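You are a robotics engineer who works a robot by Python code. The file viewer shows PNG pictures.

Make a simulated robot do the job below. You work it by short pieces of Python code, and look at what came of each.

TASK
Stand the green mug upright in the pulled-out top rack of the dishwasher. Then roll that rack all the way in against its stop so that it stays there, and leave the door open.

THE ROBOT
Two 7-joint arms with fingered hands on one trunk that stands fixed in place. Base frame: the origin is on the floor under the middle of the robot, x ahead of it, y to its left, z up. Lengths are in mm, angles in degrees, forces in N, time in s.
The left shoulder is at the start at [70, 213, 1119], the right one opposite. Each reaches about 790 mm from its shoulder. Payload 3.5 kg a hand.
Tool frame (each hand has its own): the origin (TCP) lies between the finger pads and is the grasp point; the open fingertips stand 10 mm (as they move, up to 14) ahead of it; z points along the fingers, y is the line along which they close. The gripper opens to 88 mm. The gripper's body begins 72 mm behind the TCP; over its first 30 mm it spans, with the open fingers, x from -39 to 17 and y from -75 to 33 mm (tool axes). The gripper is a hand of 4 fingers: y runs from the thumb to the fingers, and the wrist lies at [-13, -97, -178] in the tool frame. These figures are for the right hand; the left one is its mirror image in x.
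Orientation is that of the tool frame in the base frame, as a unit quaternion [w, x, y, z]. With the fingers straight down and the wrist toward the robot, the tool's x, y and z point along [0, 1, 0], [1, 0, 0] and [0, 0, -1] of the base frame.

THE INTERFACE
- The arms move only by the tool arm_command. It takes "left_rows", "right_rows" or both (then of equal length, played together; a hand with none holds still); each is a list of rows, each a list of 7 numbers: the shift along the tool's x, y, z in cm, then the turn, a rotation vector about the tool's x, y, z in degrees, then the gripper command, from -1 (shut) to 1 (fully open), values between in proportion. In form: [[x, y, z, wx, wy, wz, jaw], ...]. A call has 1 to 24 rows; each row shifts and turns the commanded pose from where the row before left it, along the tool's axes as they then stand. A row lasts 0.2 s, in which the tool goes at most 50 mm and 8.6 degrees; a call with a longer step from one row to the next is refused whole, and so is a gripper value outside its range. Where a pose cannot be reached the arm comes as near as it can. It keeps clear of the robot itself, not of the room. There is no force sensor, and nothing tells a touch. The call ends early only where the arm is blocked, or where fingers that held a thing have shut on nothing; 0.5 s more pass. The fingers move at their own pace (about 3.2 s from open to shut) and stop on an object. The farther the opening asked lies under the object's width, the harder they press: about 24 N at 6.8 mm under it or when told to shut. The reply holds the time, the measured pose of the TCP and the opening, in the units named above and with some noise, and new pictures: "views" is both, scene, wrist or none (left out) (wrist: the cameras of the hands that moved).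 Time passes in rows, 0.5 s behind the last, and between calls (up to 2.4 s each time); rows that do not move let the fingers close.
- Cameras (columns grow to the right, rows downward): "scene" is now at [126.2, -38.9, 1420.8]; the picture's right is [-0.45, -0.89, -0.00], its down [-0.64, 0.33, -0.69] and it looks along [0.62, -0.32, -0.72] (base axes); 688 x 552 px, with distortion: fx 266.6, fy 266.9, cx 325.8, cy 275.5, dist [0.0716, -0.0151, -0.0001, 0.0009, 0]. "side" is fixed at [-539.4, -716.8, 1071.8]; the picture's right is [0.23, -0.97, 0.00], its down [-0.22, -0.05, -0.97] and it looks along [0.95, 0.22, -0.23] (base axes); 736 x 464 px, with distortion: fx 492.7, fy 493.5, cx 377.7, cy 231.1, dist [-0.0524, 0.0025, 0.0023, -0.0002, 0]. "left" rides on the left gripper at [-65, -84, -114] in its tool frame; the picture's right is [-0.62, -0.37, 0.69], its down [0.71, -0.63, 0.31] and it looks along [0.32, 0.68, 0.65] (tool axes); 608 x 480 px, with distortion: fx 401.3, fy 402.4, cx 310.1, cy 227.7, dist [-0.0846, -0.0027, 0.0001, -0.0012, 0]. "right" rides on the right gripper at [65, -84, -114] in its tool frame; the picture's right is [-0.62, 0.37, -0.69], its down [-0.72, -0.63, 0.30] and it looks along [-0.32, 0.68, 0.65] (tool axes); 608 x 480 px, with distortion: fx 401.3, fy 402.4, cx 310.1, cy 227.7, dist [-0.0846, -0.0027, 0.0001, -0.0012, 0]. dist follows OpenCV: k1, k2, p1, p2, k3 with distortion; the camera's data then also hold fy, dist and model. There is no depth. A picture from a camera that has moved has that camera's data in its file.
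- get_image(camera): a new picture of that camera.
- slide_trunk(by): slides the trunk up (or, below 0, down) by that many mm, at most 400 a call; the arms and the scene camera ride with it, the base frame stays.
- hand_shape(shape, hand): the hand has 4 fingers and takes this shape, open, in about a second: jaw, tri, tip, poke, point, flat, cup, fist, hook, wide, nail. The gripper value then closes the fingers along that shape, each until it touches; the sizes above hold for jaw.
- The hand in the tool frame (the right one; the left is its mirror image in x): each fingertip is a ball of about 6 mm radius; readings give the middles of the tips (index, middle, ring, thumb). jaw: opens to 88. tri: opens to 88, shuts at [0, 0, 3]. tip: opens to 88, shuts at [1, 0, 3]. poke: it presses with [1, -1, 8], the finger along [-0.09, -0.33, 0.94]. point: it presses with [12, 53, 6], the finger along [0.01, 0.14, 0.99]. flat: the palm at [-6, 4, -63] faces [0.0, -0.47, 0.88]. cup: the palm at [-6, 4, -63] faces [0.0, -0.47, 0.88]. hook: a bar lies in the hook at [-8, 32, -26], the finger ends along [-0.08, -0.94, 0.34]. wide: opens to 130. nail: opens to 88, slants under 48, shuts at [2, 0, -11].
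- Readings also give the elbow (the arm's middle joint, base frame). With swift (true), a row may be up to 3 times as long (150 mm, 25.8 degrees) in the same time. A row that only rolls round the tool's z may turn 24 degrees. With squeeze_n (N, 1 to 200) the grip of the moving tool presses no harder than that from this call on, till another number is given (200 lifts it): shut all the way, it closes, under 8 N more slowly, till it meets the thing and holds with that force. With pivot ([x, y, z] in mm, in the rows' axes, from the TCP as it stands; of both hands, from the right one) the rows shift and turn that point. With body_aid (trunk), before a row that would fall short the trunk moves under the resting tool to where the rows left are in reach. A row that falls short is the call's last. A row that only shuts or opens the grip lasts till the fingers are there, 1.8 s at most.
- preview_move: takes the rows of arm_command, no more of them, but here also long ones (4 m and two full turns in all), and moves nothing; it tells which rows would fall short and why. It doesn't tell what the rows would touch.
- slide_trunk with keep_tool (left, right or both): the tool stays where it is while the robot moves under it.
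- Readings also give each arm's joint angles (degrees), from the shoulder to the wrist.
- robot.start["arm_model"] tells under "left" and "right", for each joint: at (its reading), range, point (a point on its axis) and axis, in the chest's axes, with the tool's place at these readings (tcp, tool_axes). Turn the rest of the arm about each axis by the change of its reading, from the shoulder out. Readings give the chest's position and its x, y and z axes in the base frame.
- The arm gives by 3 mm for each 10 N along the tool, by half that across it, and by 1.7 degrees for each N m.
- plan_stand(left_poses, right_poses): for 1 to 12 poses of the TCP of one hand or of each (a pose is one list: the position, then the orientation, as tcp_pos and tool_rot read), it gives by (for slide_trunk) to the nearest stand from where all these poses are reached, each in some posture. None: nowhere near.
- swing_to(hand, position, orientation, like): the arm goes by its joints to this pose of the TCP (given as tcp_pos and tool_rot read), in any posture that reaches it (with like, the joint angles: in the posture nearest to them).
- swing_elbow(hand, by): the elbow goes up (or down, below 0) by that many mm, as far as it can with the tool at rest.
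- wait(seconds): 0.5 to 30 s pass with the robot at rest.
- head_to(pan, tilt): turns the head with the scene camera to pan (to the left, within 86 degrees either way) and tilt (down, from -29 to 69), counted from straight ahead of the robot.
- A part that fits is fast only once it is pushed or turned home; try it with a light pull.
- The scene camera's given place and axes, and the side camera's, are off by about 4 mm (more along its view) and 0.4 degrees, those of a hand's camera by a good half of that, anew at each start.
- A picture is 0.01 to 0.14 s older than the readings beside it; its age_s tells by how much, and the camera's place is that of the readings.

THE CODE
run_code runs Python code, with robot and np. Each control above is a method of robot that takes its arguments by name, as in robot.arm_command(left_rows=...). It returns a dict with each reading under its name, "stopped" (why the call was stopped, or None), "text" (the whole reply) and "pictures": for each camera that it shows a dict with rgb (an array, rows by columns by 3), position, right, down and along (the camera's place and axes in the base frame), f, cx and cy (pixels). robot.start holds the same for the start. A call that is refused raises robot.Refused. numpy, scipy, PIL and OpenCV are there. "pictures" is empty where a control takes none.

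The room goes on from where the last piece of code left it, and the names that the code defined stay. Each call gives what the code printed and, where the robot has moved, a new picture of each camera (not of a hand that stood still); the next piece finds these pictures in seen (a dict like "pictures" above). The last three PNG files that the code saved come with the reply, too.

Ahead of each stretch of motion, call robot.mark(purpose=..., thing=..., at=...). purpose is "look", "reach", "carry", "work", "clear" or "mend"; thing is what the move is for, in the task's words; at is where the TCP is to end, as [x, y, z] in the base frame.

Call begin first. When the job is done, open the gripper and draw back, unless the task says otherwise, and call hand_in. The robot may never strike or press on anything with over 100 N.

Request:
begin()

```text
The code runs in /workdir/runs/start0.
t: 0.0
left_tcp_pos: [560.5, -48.6, 1161.5]
left_tool_rot: [-0.001, 0.707, 0.707, -0.001]
left_grip_width: 87.8
left_shape: jaw
left_fingertips: [[-5.4, 49.1, 1.7], [8.8, 49.1, 2.7], [22.9, 50.0, -0.5], [-0.5, -50.1, 1.1]]
left_joint angles: [149.0, -14.7, 44.9, 63.1, 50.7, -40.5, -6.2]
left_elbow: [232.5, 120.9, 1349.1]
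right_tcp_pos: [377.1, -418.3, 1165.9]
right_tool_rot: [-0.001, 0.707, 0.707, 0.001]
right_grip_width: 87.8
right_shape: jaw
right_fingertips: [[5.9, 48.7, 1.5], [-9.2, 50.3, 3.3], [-22.8, 49.8, 0.3], [-0.1, -50.3, 1.0]]
right_joint angles: [163.7, -6.9, -75.2, 108.1, -68.5, -31.4, -12.5]
right_elbow: [159.5, -204.9, 1401.3]
trunk travel left (down, up): [-682.0, 158.0]
chest position: [3.7, -2.0, 1118.1]
chest axes: [[1.0, 0.0004, -0.0025], [-0.0004, 1.0, 0.0014], [0.0025, -0.0014, 1.0]]
head pan, tilt: [-27.1, 45.9]
at 0 s; pictures: scene, right, left, side
```

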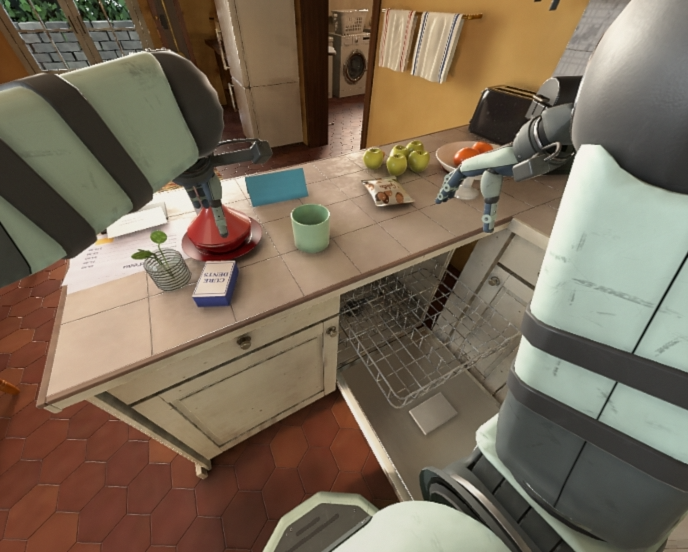

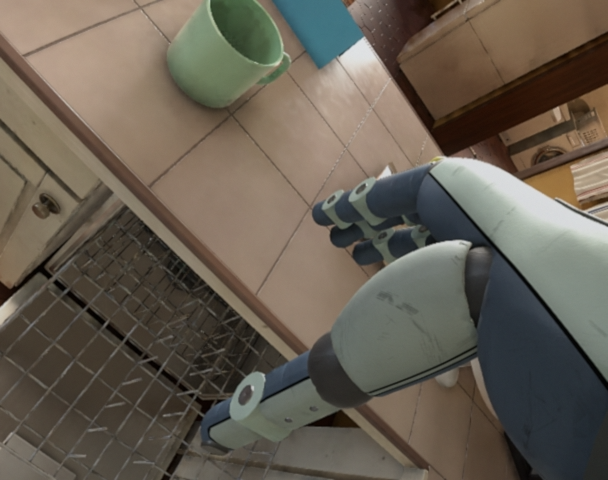

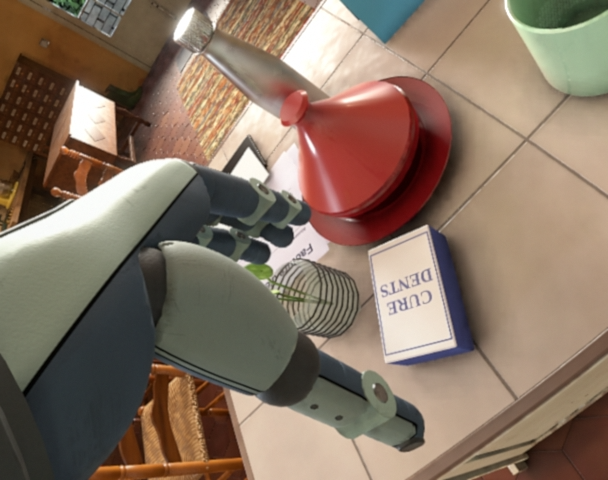

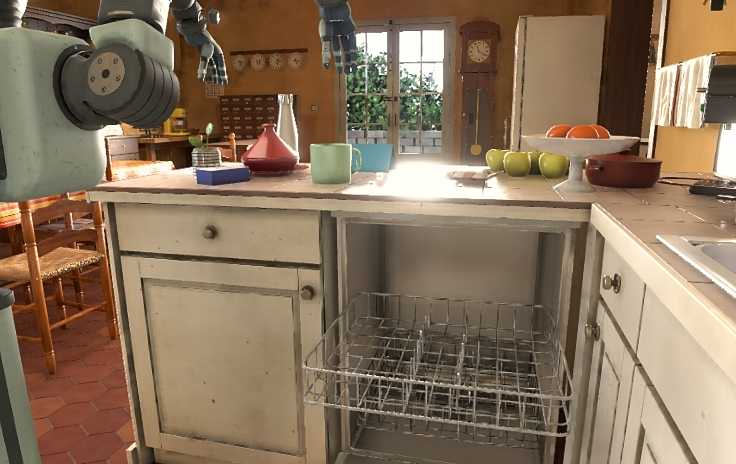

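```python
import pprint, cv2
from PIL import Image
s=robot.start
print(s.keys())
pprint.pprint(s['arm_model'])
for k,p in s['pictures'].items():
    print(k,{a:b for a,b in p.items() if a!='rgb'})
def crop(p,box,sc,name):
    im=Image.fromarray(np.array(p['rgb']).astype(np.uint8)).crop(box)
    im=im.resize((int(im.width*sc),int(im.height*sc)),Image.BICUBIC); im.save(name)
P=s['pictures']
crop(P['side'],(280,200,600,464),4,'a.png')
crop(P['scene'],(270,180,550,450),4,'b.png')
crop(P['right'],(140,0,320,130),6,'c.png')
```

```text
dict_keys(['stopped', 'text', 't', 'left_tcp_pos', 'left_tool_rot', 'left_grip_width', 'left_shape', 'left_fingertips', 'left_joint angles', 'left_elbow', 'right_tcp_pos', 'right_tool_rot', 'right_grip_width', 'right_shape', 'right_fingertips', 'right_joint angles', 'right_elbow', 'trunk travel left (down, up)', 'chest position', 'chest axes', 'head pan, tilt', 'pictures', 'arm_model'])
{'left': {'at': [148.96, -14.72, 44.93, 63.07, 50.67, -40.49, -6.23],
          'axis': [[0.0, -1.0, 0.0014],
                   [-0.8581, 0.0007, 0.5134],
                   [-0.4966, 0.2529, -0.8303],
                   [0.6984, 0.6845, -0.2092],
                   [0.2092, 0.0842, 0.9742],
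                   [0.0868, -0.994, 0.0673],
                   [-0.6049, 0.0011, 0.7963]],
          'point': [[67.2, 147.0, 0.1],
                    [67.2, 214.4, 0.0],
                    [111.2, 192.1, 73.5],
                    [228.6, 120.0, 230.1],
                    [386.4, -38.0, 239.6],
                    [456.8, -32.9, 224.0],
                    [490.1, -33.0, 180.2]],
          'range': [[-66.0, 170.0],
                    [-23.0, 147.0],
                    [-147.0, 147.0],
                    [2.0, 144.0],
                    [-84.0, 84.0],
                    [-115.0, 115.0],
                    [-172.0, 172.0]],
          'slides': [False, False, False, False, False, False, False],
          'tcp': [554.4, -45.8, 46.6],
          'tool_axes': [[-0.0003, 1.0, -0.0016],
                        [1.0, 0.0003, 0.0038],
                        [0.0038, -0.0016, -1.0]]},
 'right': {'at': [163.74, -6.88, -75.22, 108.07, -68.49, -31.42, -12.47],
           'axis': [[0.0, -1.0, 0.0014],
                    [0.9607, -0.0004, -0.2776],
                    [0.2756, 0.1212, 0.9536],
                    [0.9204, 0.2529, -0.2981],
                    [-0.348, 0.1825, -0.9196],
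                    [-0.1718, -0.9767, -0.1288],
                    [0.6051, -0.0015, -0.7962]],
           'point': [[67.2, -143.8, 0.5],
                     [67.2, -211.3, 0.6],
                     [91.6, -200.6, 85.0],
                     [156.5, -203.3, 283.2],
                     [206.1, -419.2, 253.1],
                     [272.7, -427.3, 226.3],
                     [306.0, -427.4, 182.5]],
           'range': [[-66.0, 170.0],
                     [-23.0, 147.0],
                     [-147.0, 147.0],
                     [2.0, 144.0],
                     [-84.0, 84.0],
                     [-115.0, 115.0],
                     [-172.0, 172.0]],
           'slides': [False, False, False, False, False, False, False],
           'tcp': [370.3, -415.1, 48.8],
           'tool_axes': [[-0.0001, 1.0, -0.0019],
                         [1.0, 0.0001, 0.0041],
                         [0.0041, -0.0019, -1.0]]}}
scene {'position': array([ 126.2,  -38.9, 1420.8]), 'right': array([-4.545e-01, -8.908e-01, -1.000e-04]), 'down': array([-0.6417,  0.3275, -0.6935]), 'along': array([ 0.6178, -0.3151, -0.7204]), 'f': 266.6, 'cx': 325.8, 'cy': 275.5, 'fy': 266.9, 'dist': array([ 0.0716, -0.0151, -0.0001,  0.0009,  0.    ]), 'model': 'radial', 'age_s': 0.044}
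right {'position': array([ 293. , -354. , 1279.1]), 'right': array([ 0.3691, -0.6218,  0.6907]), 'down': array([-0.6306, -0.7136, -0.3054]), 'along': array([ 0.6828, -0.3228, -0.6555]), 'f': 401.3, 'cx': 310.1, 'cy': 227.7, 'fy': 402.4, 'dist': array([-0.0846, -0.0027,  0.0001, -0.0012,  0.    ]), 'model': 'radial', 'age_s': 0.027}
left {'position': array([ 476.3, -114.2, 1277.8]), 'right': array([-0.3697, -0.6194, -0.6926]), 'down': array([-0.6302,  0.7148, -0.3029]), 'along': array([ 0.6827,  0.3245, -0.6546]), 'f': 401.3, 'cx': 310.1, 'cy': 227.7, 'fy': 402.4, 'dist': array([-0.0846, -0.0027,  0.0001, -0.0012,  0.    ]), 'model': 'radial', 'age_s': 0.041}
side {'position': array([-539.4, -716.8, 1071.8]), 'right': array([ 0.229 , -0.9734,  0.    ]), 'down': array([-0.2243, -0.0528, -0.9731]), 'along': array([ 0.9472,  0.2228, -0.2304]), 'f': 492.7, 'cx': 377.7, 'cy': 231.1, 'fy': 493.5, 'dist': array([-0.0524,  0.0025,  0.0023, -0.0002,  0.    ]), 'model': 'radial', 'age_s': 0.057}
at 0 s; pictures: a.png, b.png, c.png
```

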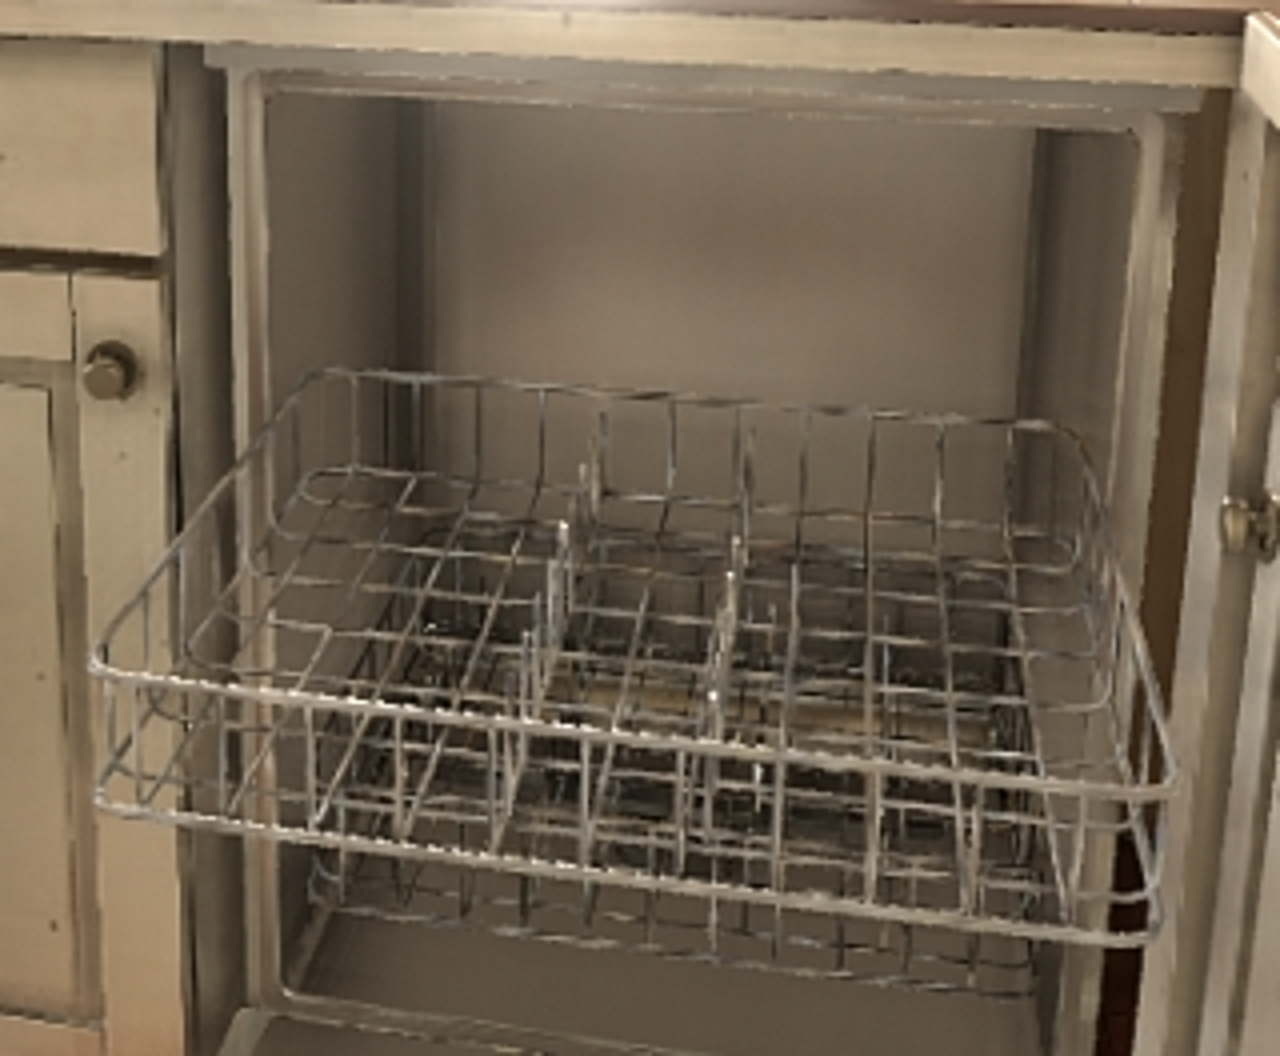

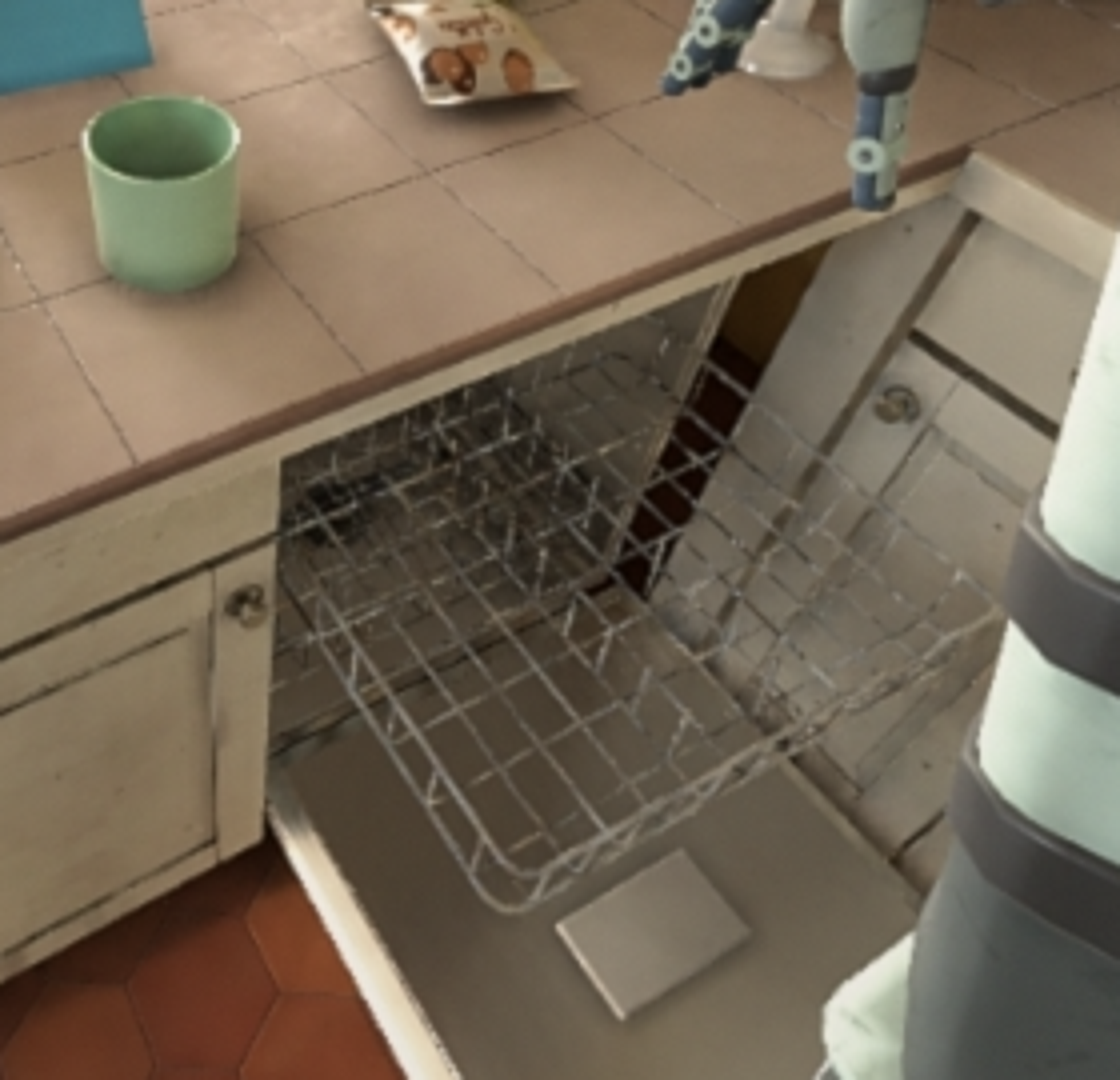

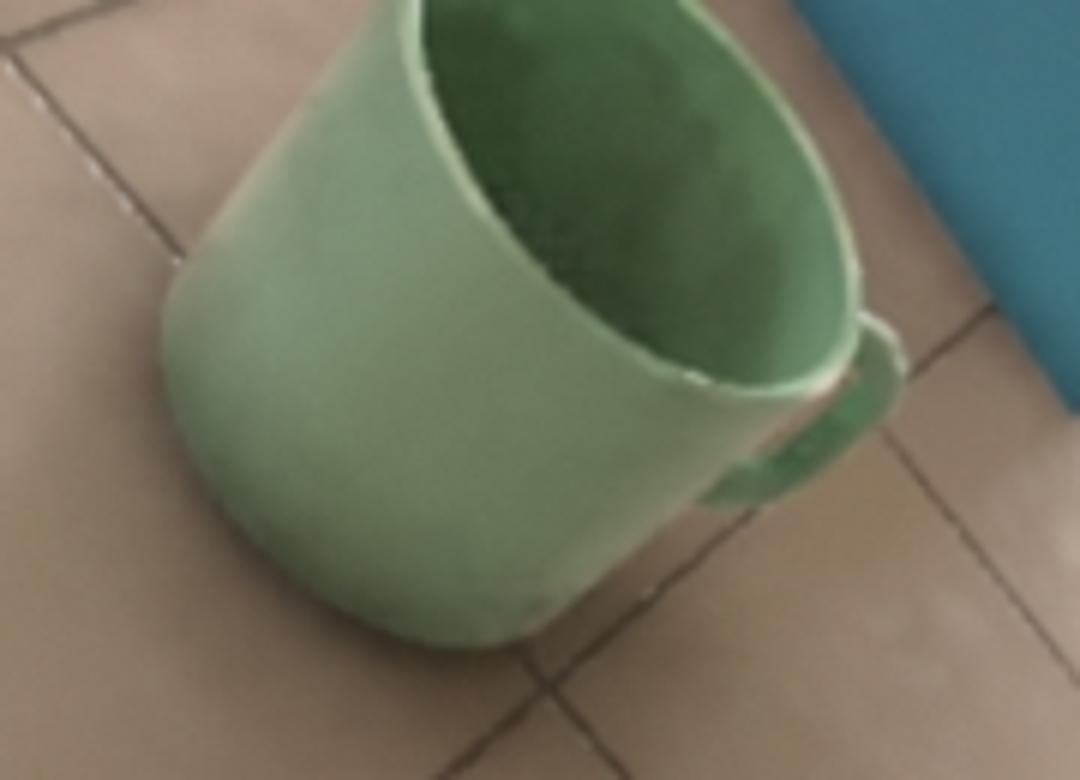

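```python
def KD(p):
    return np.array([[p['f'],0,p['cx']],[0,p['fy'],p['cy']],[0,0,1.]]),np.array(p['dist'],float)
def RR(p): return np.array([p['right'],p['down'],p['along']],float)
def ray(p,uv):
    K,D=KD(p)
    x=cv2.undistortPointsIter(np.array([[uv]],float),K,D,None,None,(3,100,1e-9))[0,0]
    d=RR(p).T@np.array([x[0],x[1],1.]); return np.array(p['position'],float),d/np.linalg.norm(d)
def proj(p,X):
    K,D=KD(p); X=np.atleast_2d(np.array(X,float))
    c=(X-np.array(p['position']))@RR(p).T
    return cv2.projectPoints(c,np.zeros(3),np.zeros(3),K,D)[0][:,0]
def tri(*obs):
    A=np.zeros((3,3));b=np.zeros(3)
    for p,uv in obs:
        o,d=ray(p,uv);M=np.eye(3)-np.outer(d,d);A+=M;b+=M@o
    X=np.linalg.solve(A,b)
    return X.round(1),[np.round(proj(p,X)[0]-uv,1) for p,uv in obs]
def onz(p,uv,z,ax=2):
    o,d=ray(p,uv);return (o+d*(z-o[ax])/d[ax]).round(1)
def avg(cam,n=6):
    ps=[]
    for i in range(n):
        r=robot.get_image(camera=cam); ps.append(r['pictures'][cam])
    p=dict(ps[-1]); p['rgb']=np.mean([np.array(q['rgb'],float) for q in ps],0)
    for k in ('position','right','down','along'): p[k]=np.mean([q[k] for q in ps],0)
    return p
A={c:avg(c,4) for c in ('scene','side','left','right')}
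for c in A: print(c,A[c]['position'],A[c]['along'])
crop(A['side'],(295,130,375,195),12,'a.png')
crop(A['scene'],(280,195,345,260),14,'b.png')
crop(A['right'],(0,190,310,480),4,'c.png')
```

```text
scene [ 126.2  -38.9 1420.8] [ 0.6178 -0.3151 -0.7204]
side [-539.4 -716.8 1071.8] [ 0.9472  0.2228 -0.2304]
left [ 476.3 -114.2 1277.8] [ 0.6827  0.3245 -0.6546]
right [ 293.  -354.  1279.1] [ 0.6828 -0.3228 -0.6555]
at 0 s; pictures: a.png, b.png, c.png
```

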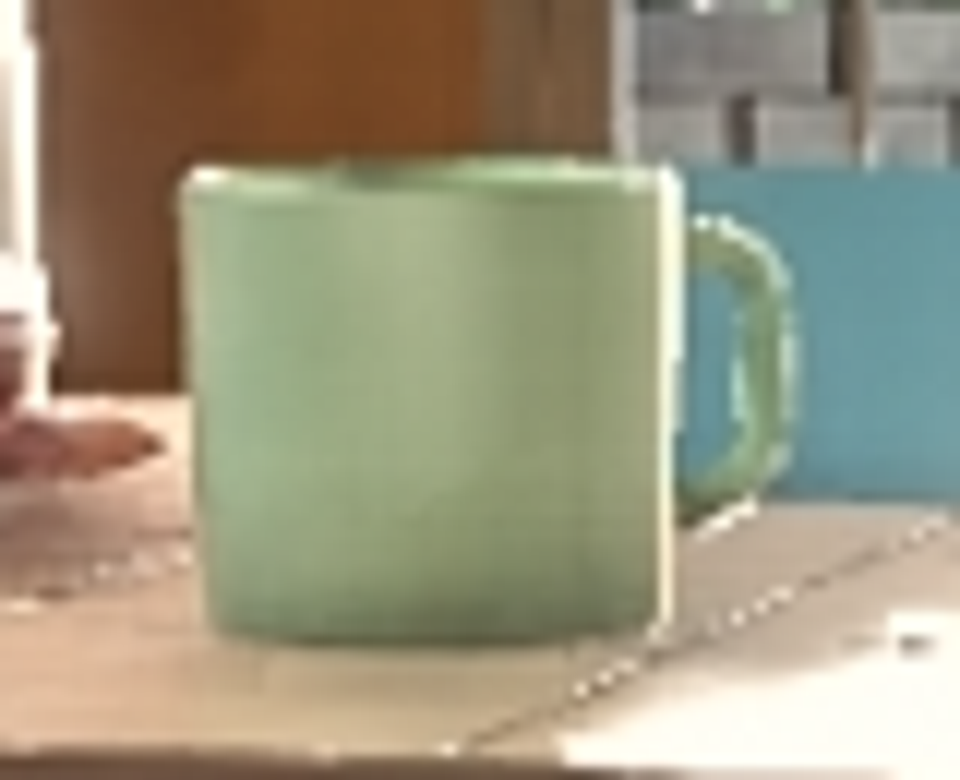

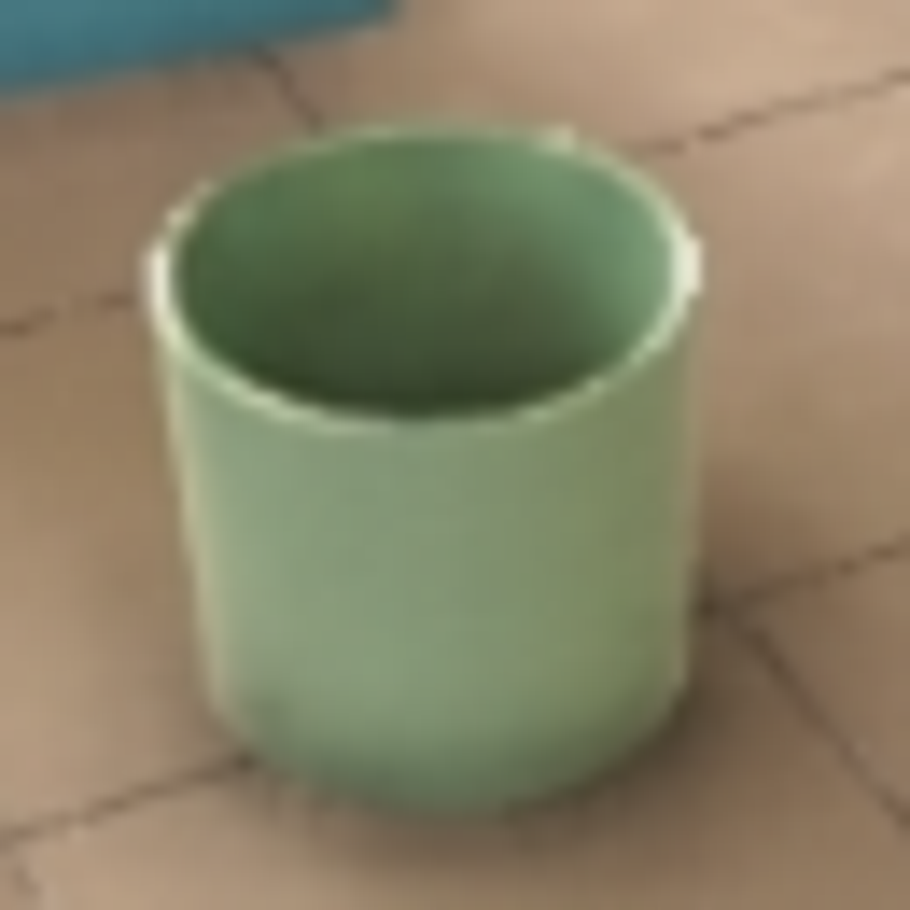

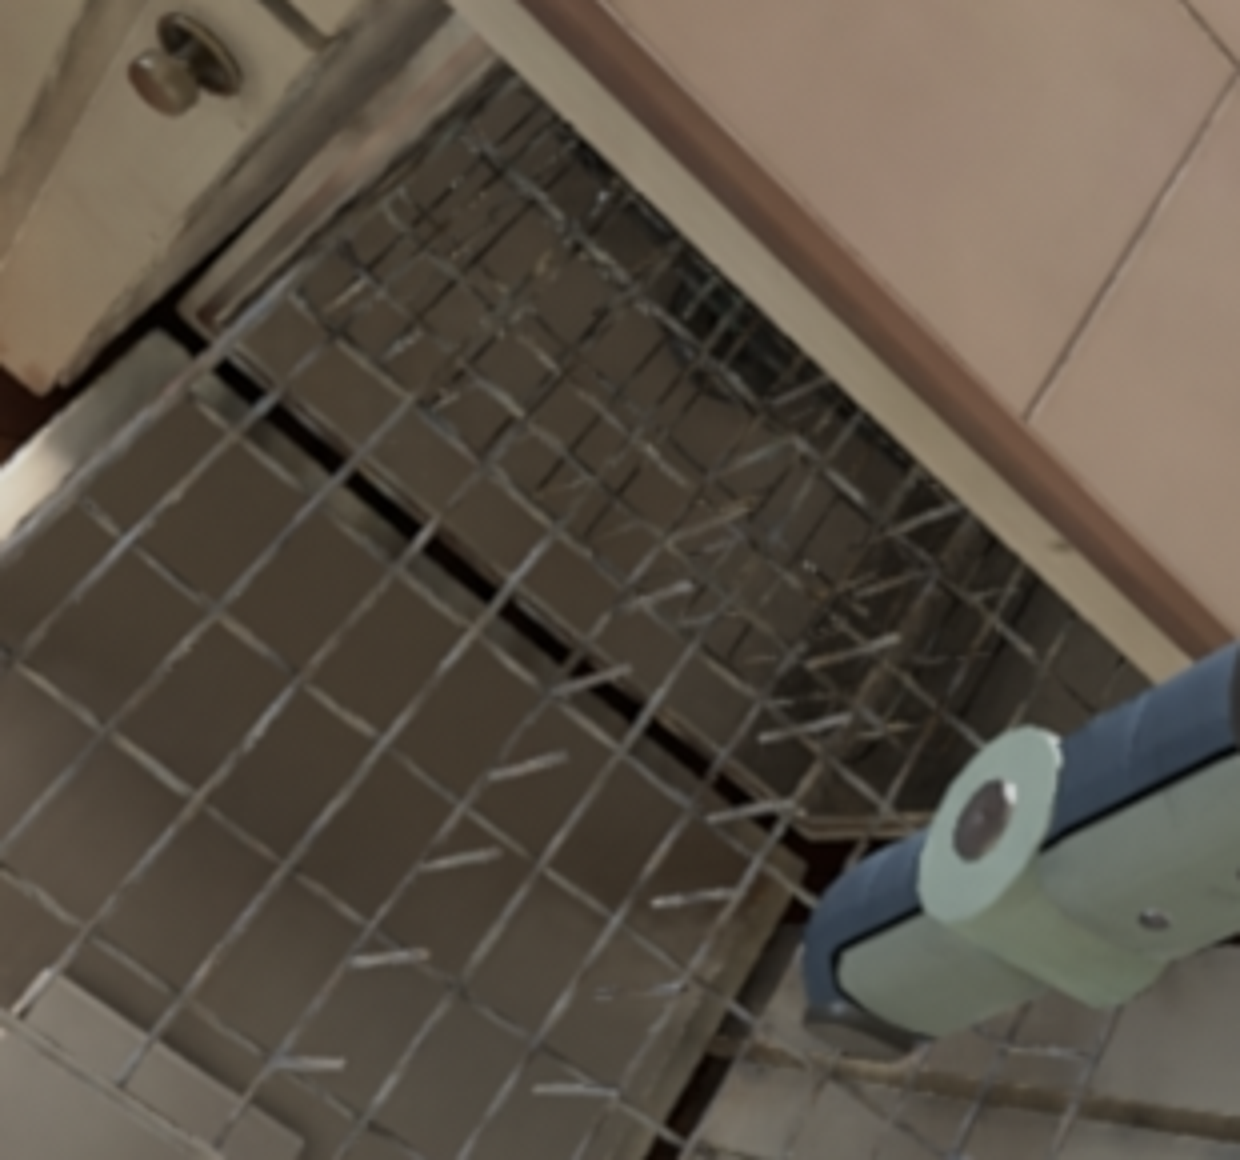

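```python
from scipy.optimize import least_squares
def U(box,sc,pts): return [np.array(box[:2])+(np.array(q,float)+.5)/sc-.5 for q in pts]
sc_,sd_,lf_,rt_=A['scene'],A['side'],A['left'],A['right']
# tile crossing
print('tile',tri((sc_,U((280,195),14,[(722,604)])[0]),(rt_,U((140,0),6,[(546,686)])[0])))
print('rimc',tri((sc_,U((280,195),14,[(424,277)])[0]),(sd_,U((295,130),12,[(432,177)])[0])))
rim={'scene':U((280,195),14,[(150,280),(424,120),(700,268),(420,433),(230,170),(620,160),(220,385),(630,382)]),
     'right':U((140,0),6,[(404,20),(425,130),(500,250),(620,355),(750,398),(840,370),(862,290),(815,130),(705,5)]),
     'side':U((295,130),12,[(184,180),(682,180),(432,157),(432,197)])}
th=np.linspace(0,2*np.pi,1440)
def circ(c,r): return np.c_[c[0]+r*np.cos(th),c[1]+r*np.sin(th),np.full_like(th,c[2])]
def res(x,ks):
    o=[]
    for k in ks:
        uv=proj(A[k],circ(x[:3],x[3]))
        for q in rim[k]: o.append(np.min(np.linalg.norm(uv-q,axis=1)))
    return o
for ks in (['scene','right','side'],['scene','right'],['scene','side'],['right','side']):
    f=least_squares(res,[650,-270,960,50],args=(ks,),diff_step=1e-3);print(ks,f.x.round(1),np.round(f.fun,1))
def overlay(p,curves,box,sc,name,gain=1):
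    im=Image.fromarray(np.clip(np.array(p['rgb'],float)*gain,0,255).astype(np.uint8)).crop(box)
    im=np.array(im.resize((int(im.width*sc),int(im.height*sc)),Image.BICUBIC))
    for i,c in enumerate(curves):
        uv=(proj(p,c)-np.array(box[:2])+.5)*sc-.5
        col=[(255,0,0),(0,255,255),(255,255,0),(255,0,255),(0,255,0)][i%5]
        if len(uv)==1: cv2.circle(im,tuple(int(v) for v in uv[0].round()),4,col,1)
        else: cv2.polylines(im,[uv.round().astype(np.int32)],False,col,1)
    Image.fromarray(im).save(name)
overlay(sd_,[],(295,280,445,430),8,'a.png',1.4)
overlay(sd_,[],(435,290,585,450),8,'b.png',1.4)
overlay(sc_,[],(330,255,530,420),7,'c.png',1.6)
```

```text
tile (array([ 703.6, -351.2,  909.4]), [array([-0.2, -0.5]), array([-0.9,  0.8])])
rimc (array([ 722.6, -291.9,  996.1]), [array([-0.2,  0.4]), array([ 0.3, -0.4])])
['scene', 'right', 'side'] [ 728.  -288.8  999.4   55.1] [2.1 0.5 2.2 0.9 1.5 0.7 0.4 2.3 0.5 0.4 0.4 0.2 2.  1.1 0.  2.  1.5 1.6
 2.  1.1 2.2]
['scene', 'right'] [ 715.8 -289.2 1007.8   54. ] [0.2 1.  0.5 1.3 1.  0.6 0.9 1.7 1.5 0.2 0.6 0.4 1.  0.3 0.1 1.6 0.7]
['scene', 'side'] [ 653.7 -271.4  994.2   89. ] [ 2.7  8.7  0.2 13.5  7.8  6.4  6.2  9.   0.4  2.2  1.5  1.8]
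['right', 'side'] [ 738.4 -285.7  993.8   56.9] [1.2 0.5 1.1 0.8 0.7 0.4 0.2 1.2 0.2 0.2 0.  0.6 0.3]
at 0 s; pictures: a.png, b.png, c.png
```

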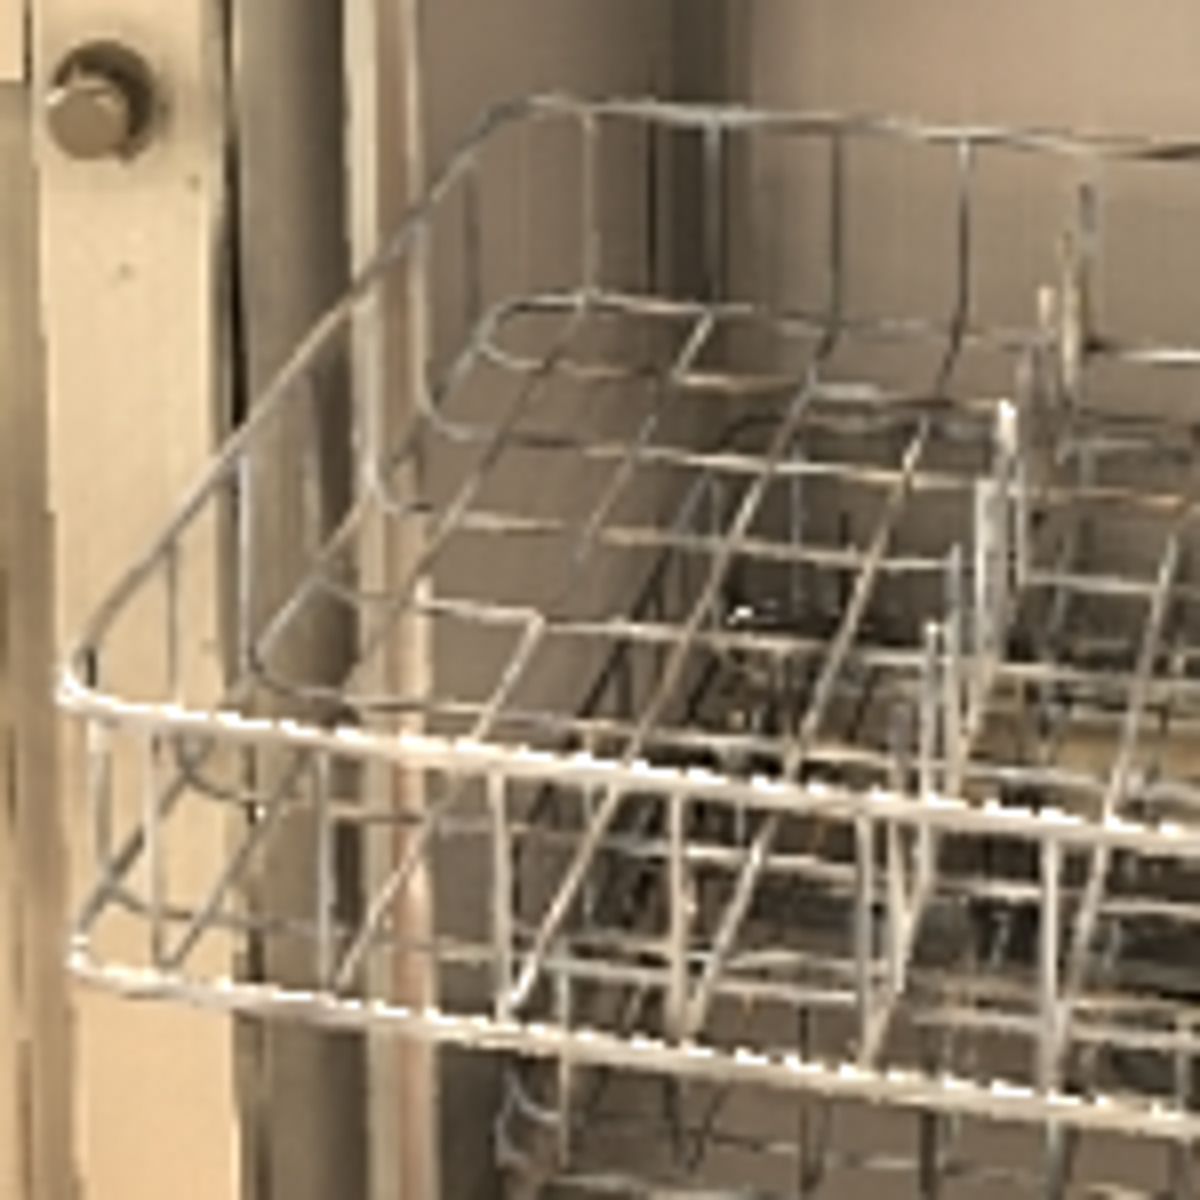

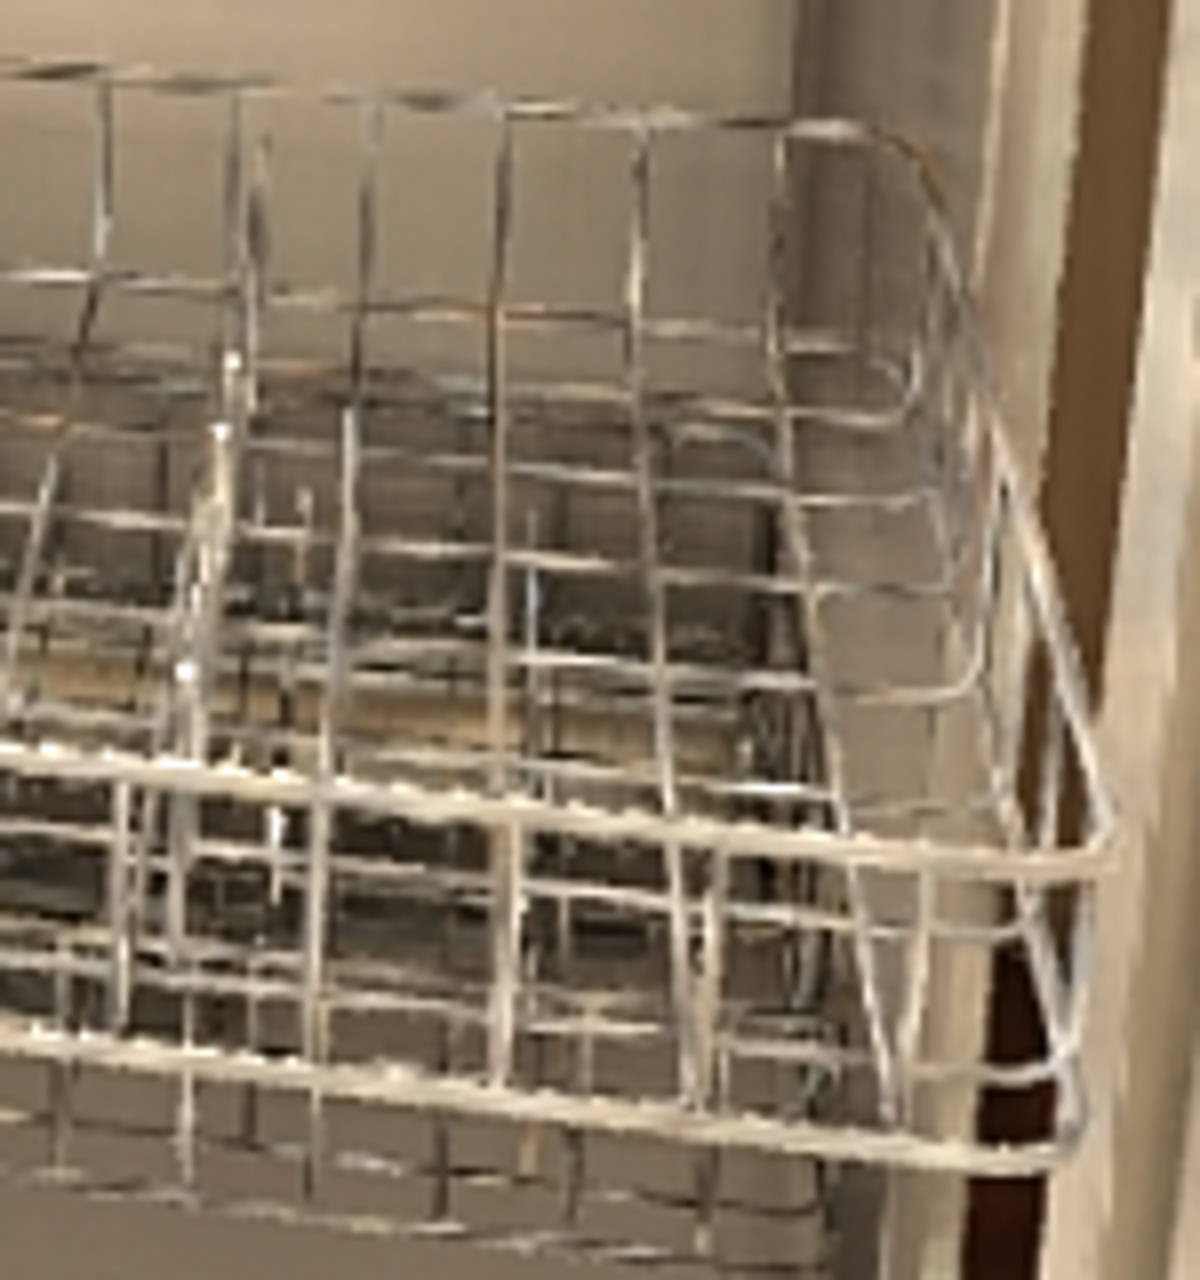

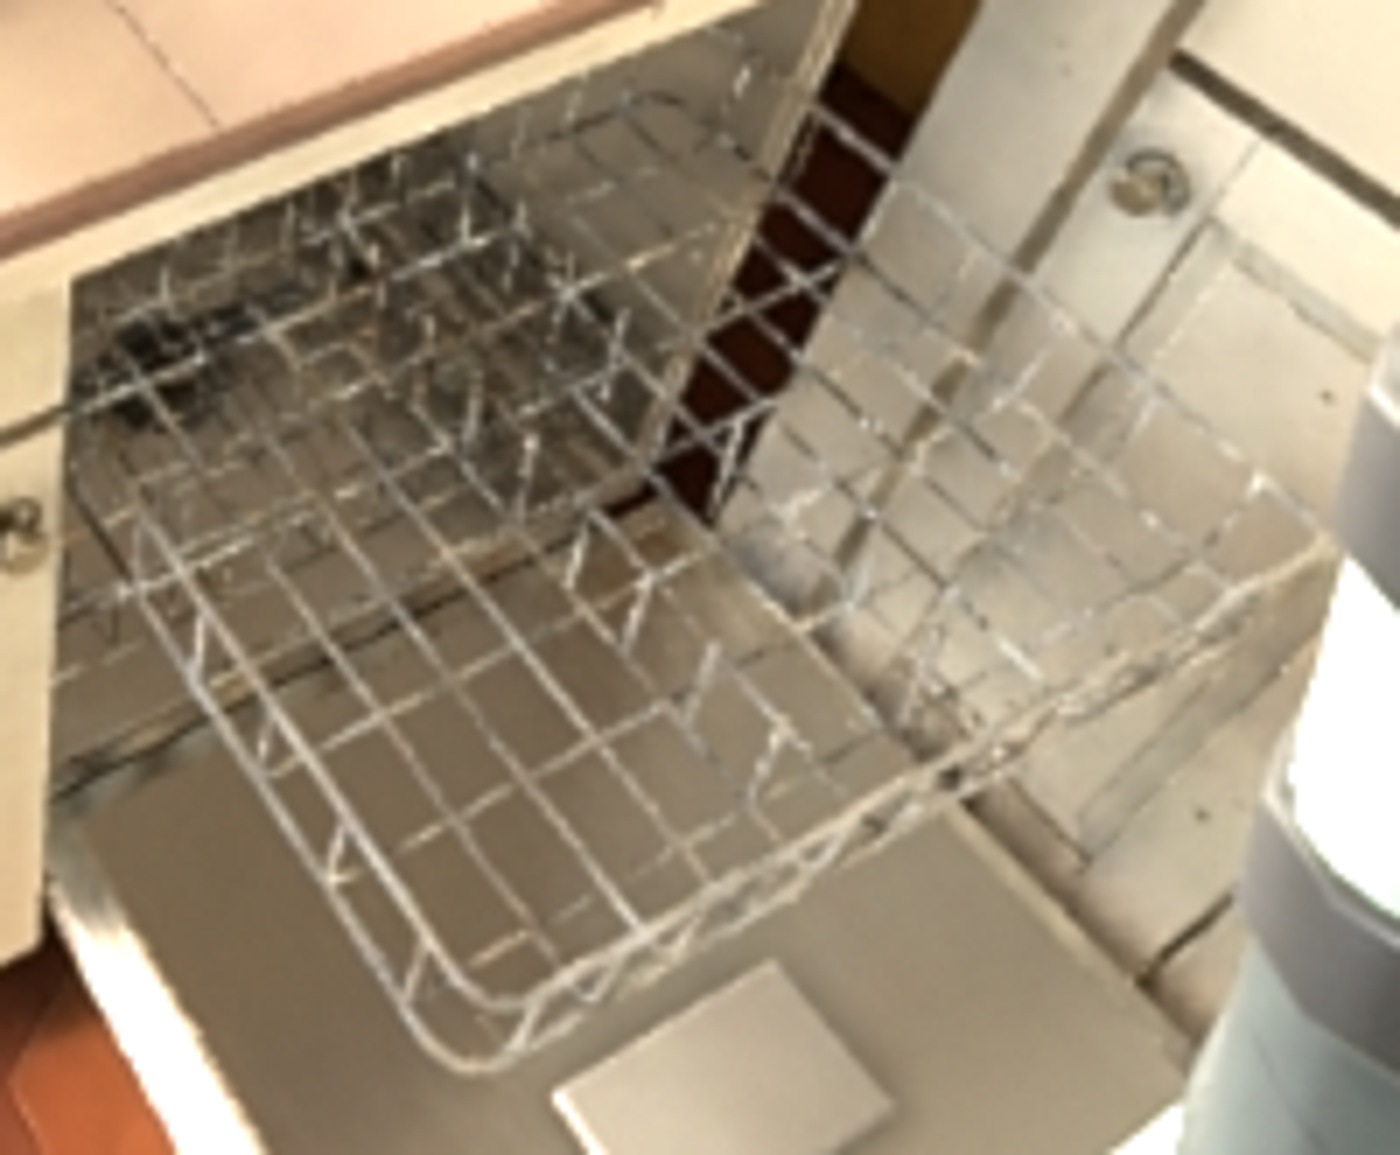

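```python
Sa=lambda q:U((295,280),8,[q])[0]; Sb=lambda q:U((435,290),8,[q])[0]; Cc=lambda q:U((330,255),7,[q])[0]; Rc=lambda q:U((0,190),4,[q])[0]
print('knob',tri((sd_,Sa((85,120))),(sc_,Cc((18,548))),(rt_,Rc((160,82)))))
print('top FL',tri((sd_,Sa((75,700))),(sc_,Cc((500,1005)))))
print('bot FL',tri((sd_,Sa((80,968))),(sc_,Cc((475,1072)))))
for a,b in [((90,645),(430,945)),((172,540),(345,830)),((243,450),(272,720))]:
    print('left post top',tri((sd_,Sa(a)),(sc_,Cc(b))))
for a,b,c in [((900,705),(782,725),(345,1063)),((932,625),(715,648),(428,955)),((955,545),(648,578),(500,853)),((985,480),(590,510),(565,757)),((1005,405),(532,440),(630,668))]:
    print('tine top',tri((sd_,Sa(a)),(sc_,Cc(b)),(rt_,Rc(c))))
overlay(sd_,[],(160,0,380,100),6,'a.png',1.4)
overlay(sc_,[],(170,150,350,320),7,'b.png',1.1)
overlay(lf_,[],(320,0,608,380),3.5,'c.png',1.)
```

```text
knob (array([ 549.7, -274.7,  636.4]), [array([ 0.1, -0.9]), array([-1.1,  0.6]), array([1.4, 2.6])])
top FL (array([ 289.5, -372.4,  586. ]), [array([ 0.4, -0.3]), array([-0.1,  0.3])])
bot FL (array([ 285.7, -372.7,  513.8]), [array([ 0.6, -0.4]), array([-0.1,  0.4])])
left post top (array([ 323.5, -362.7,  582.1]), [array([ 0.3, -0.2]), array([-0.1,  0.2])])
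left post top (array([ 383.3, -361.4,  581.2]), [array([-0.4,  0.3]), array([ 0.1, -0.4])])
left post top (array([ 442.9, -361.3,  580.5]), [array([-0.3,  0.2]), array([ 0.1, -0.2])])
tine top (array([ 336.2, -570.1,  584.1]), [array([-0.3,  0.1]), array([-1.4, -0.6]), array([0.1, 3.3])])
tine top (array([ 381.2, -571.3,  583.1]), [array([ 0.1, -0. ]), array([-1.4, -0.8]), array([-0.8,  3.2])])
tine top (array([ 425.7, -570. ,  583.4]), [array([0. , 0.2]), array([-1.1, -1. ]), array([-1.1,  2.8])])
tine top (array([ 470.4, -570.6,  581.7]), [array([-0.3,  0.1]), array([-1.2, -0.8]), array([-0.3,  3.1])])
tine top (array([ 515.7, -569.8,  584.6]), [array([-0.1, -0.1]), array([-1. , -0.3]), array([0.1, 2.4])])
at 0 s; pictures: a.png, b.png, c.png
```

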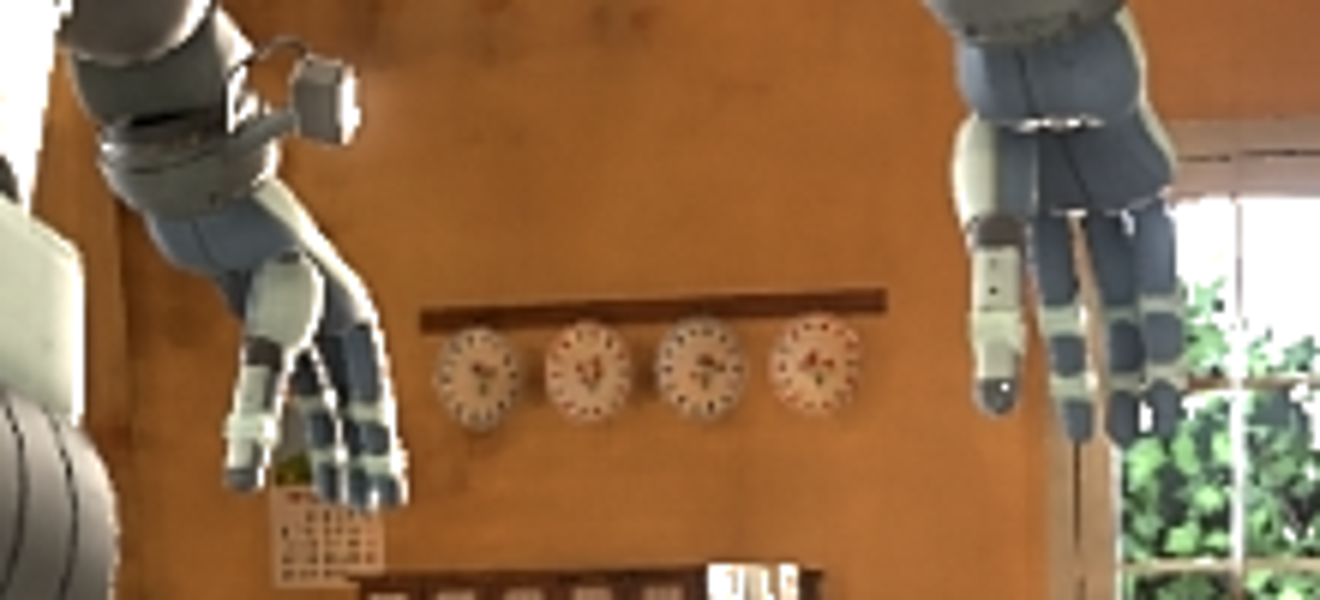

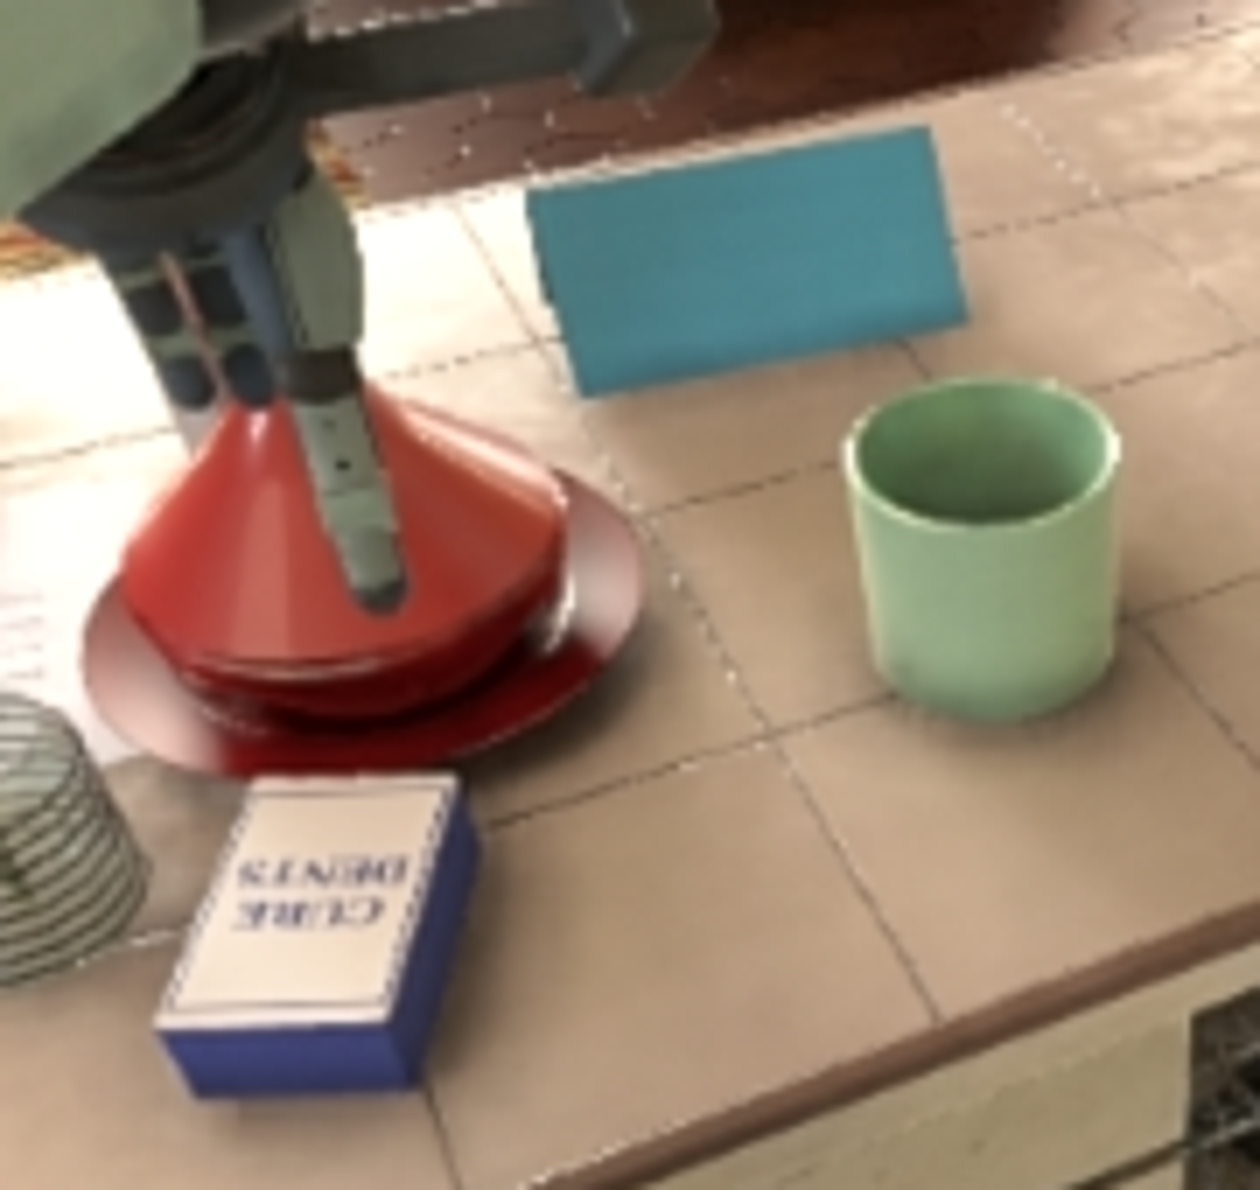

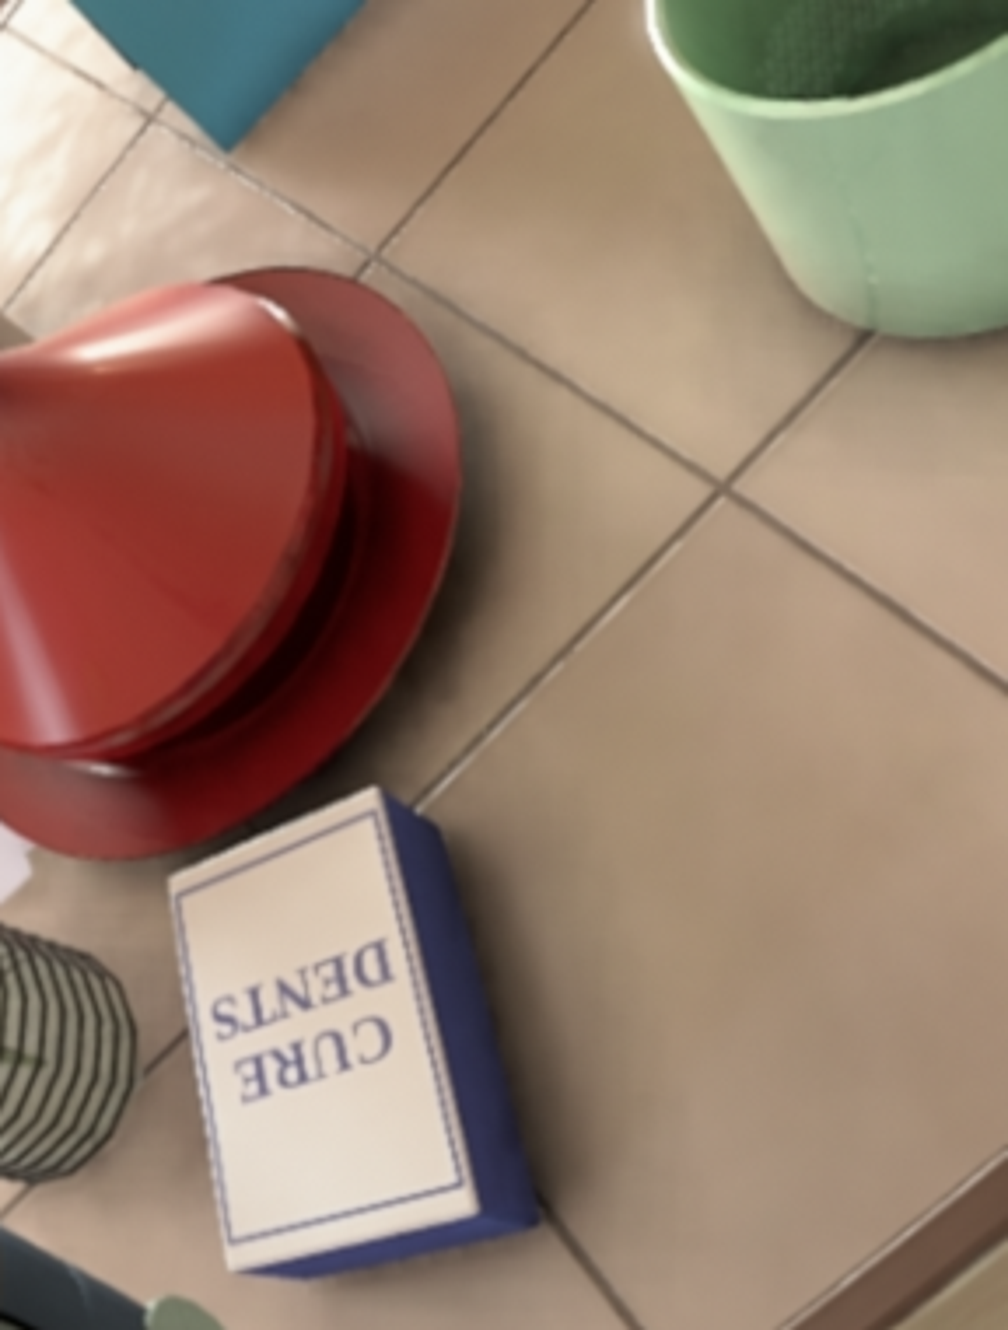

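```python
overlay(rt_,[],(90,0,400,310),4,'a.png',1.2)
overlay(sd_,[],(185,120,405,215),6,'b.png',1.0)
overlay(sc_,[],(280,150,530,310),5.5,'c.png',1.1)
```

```text
at 0 s; pictures: a.png, b.png, c.png
```

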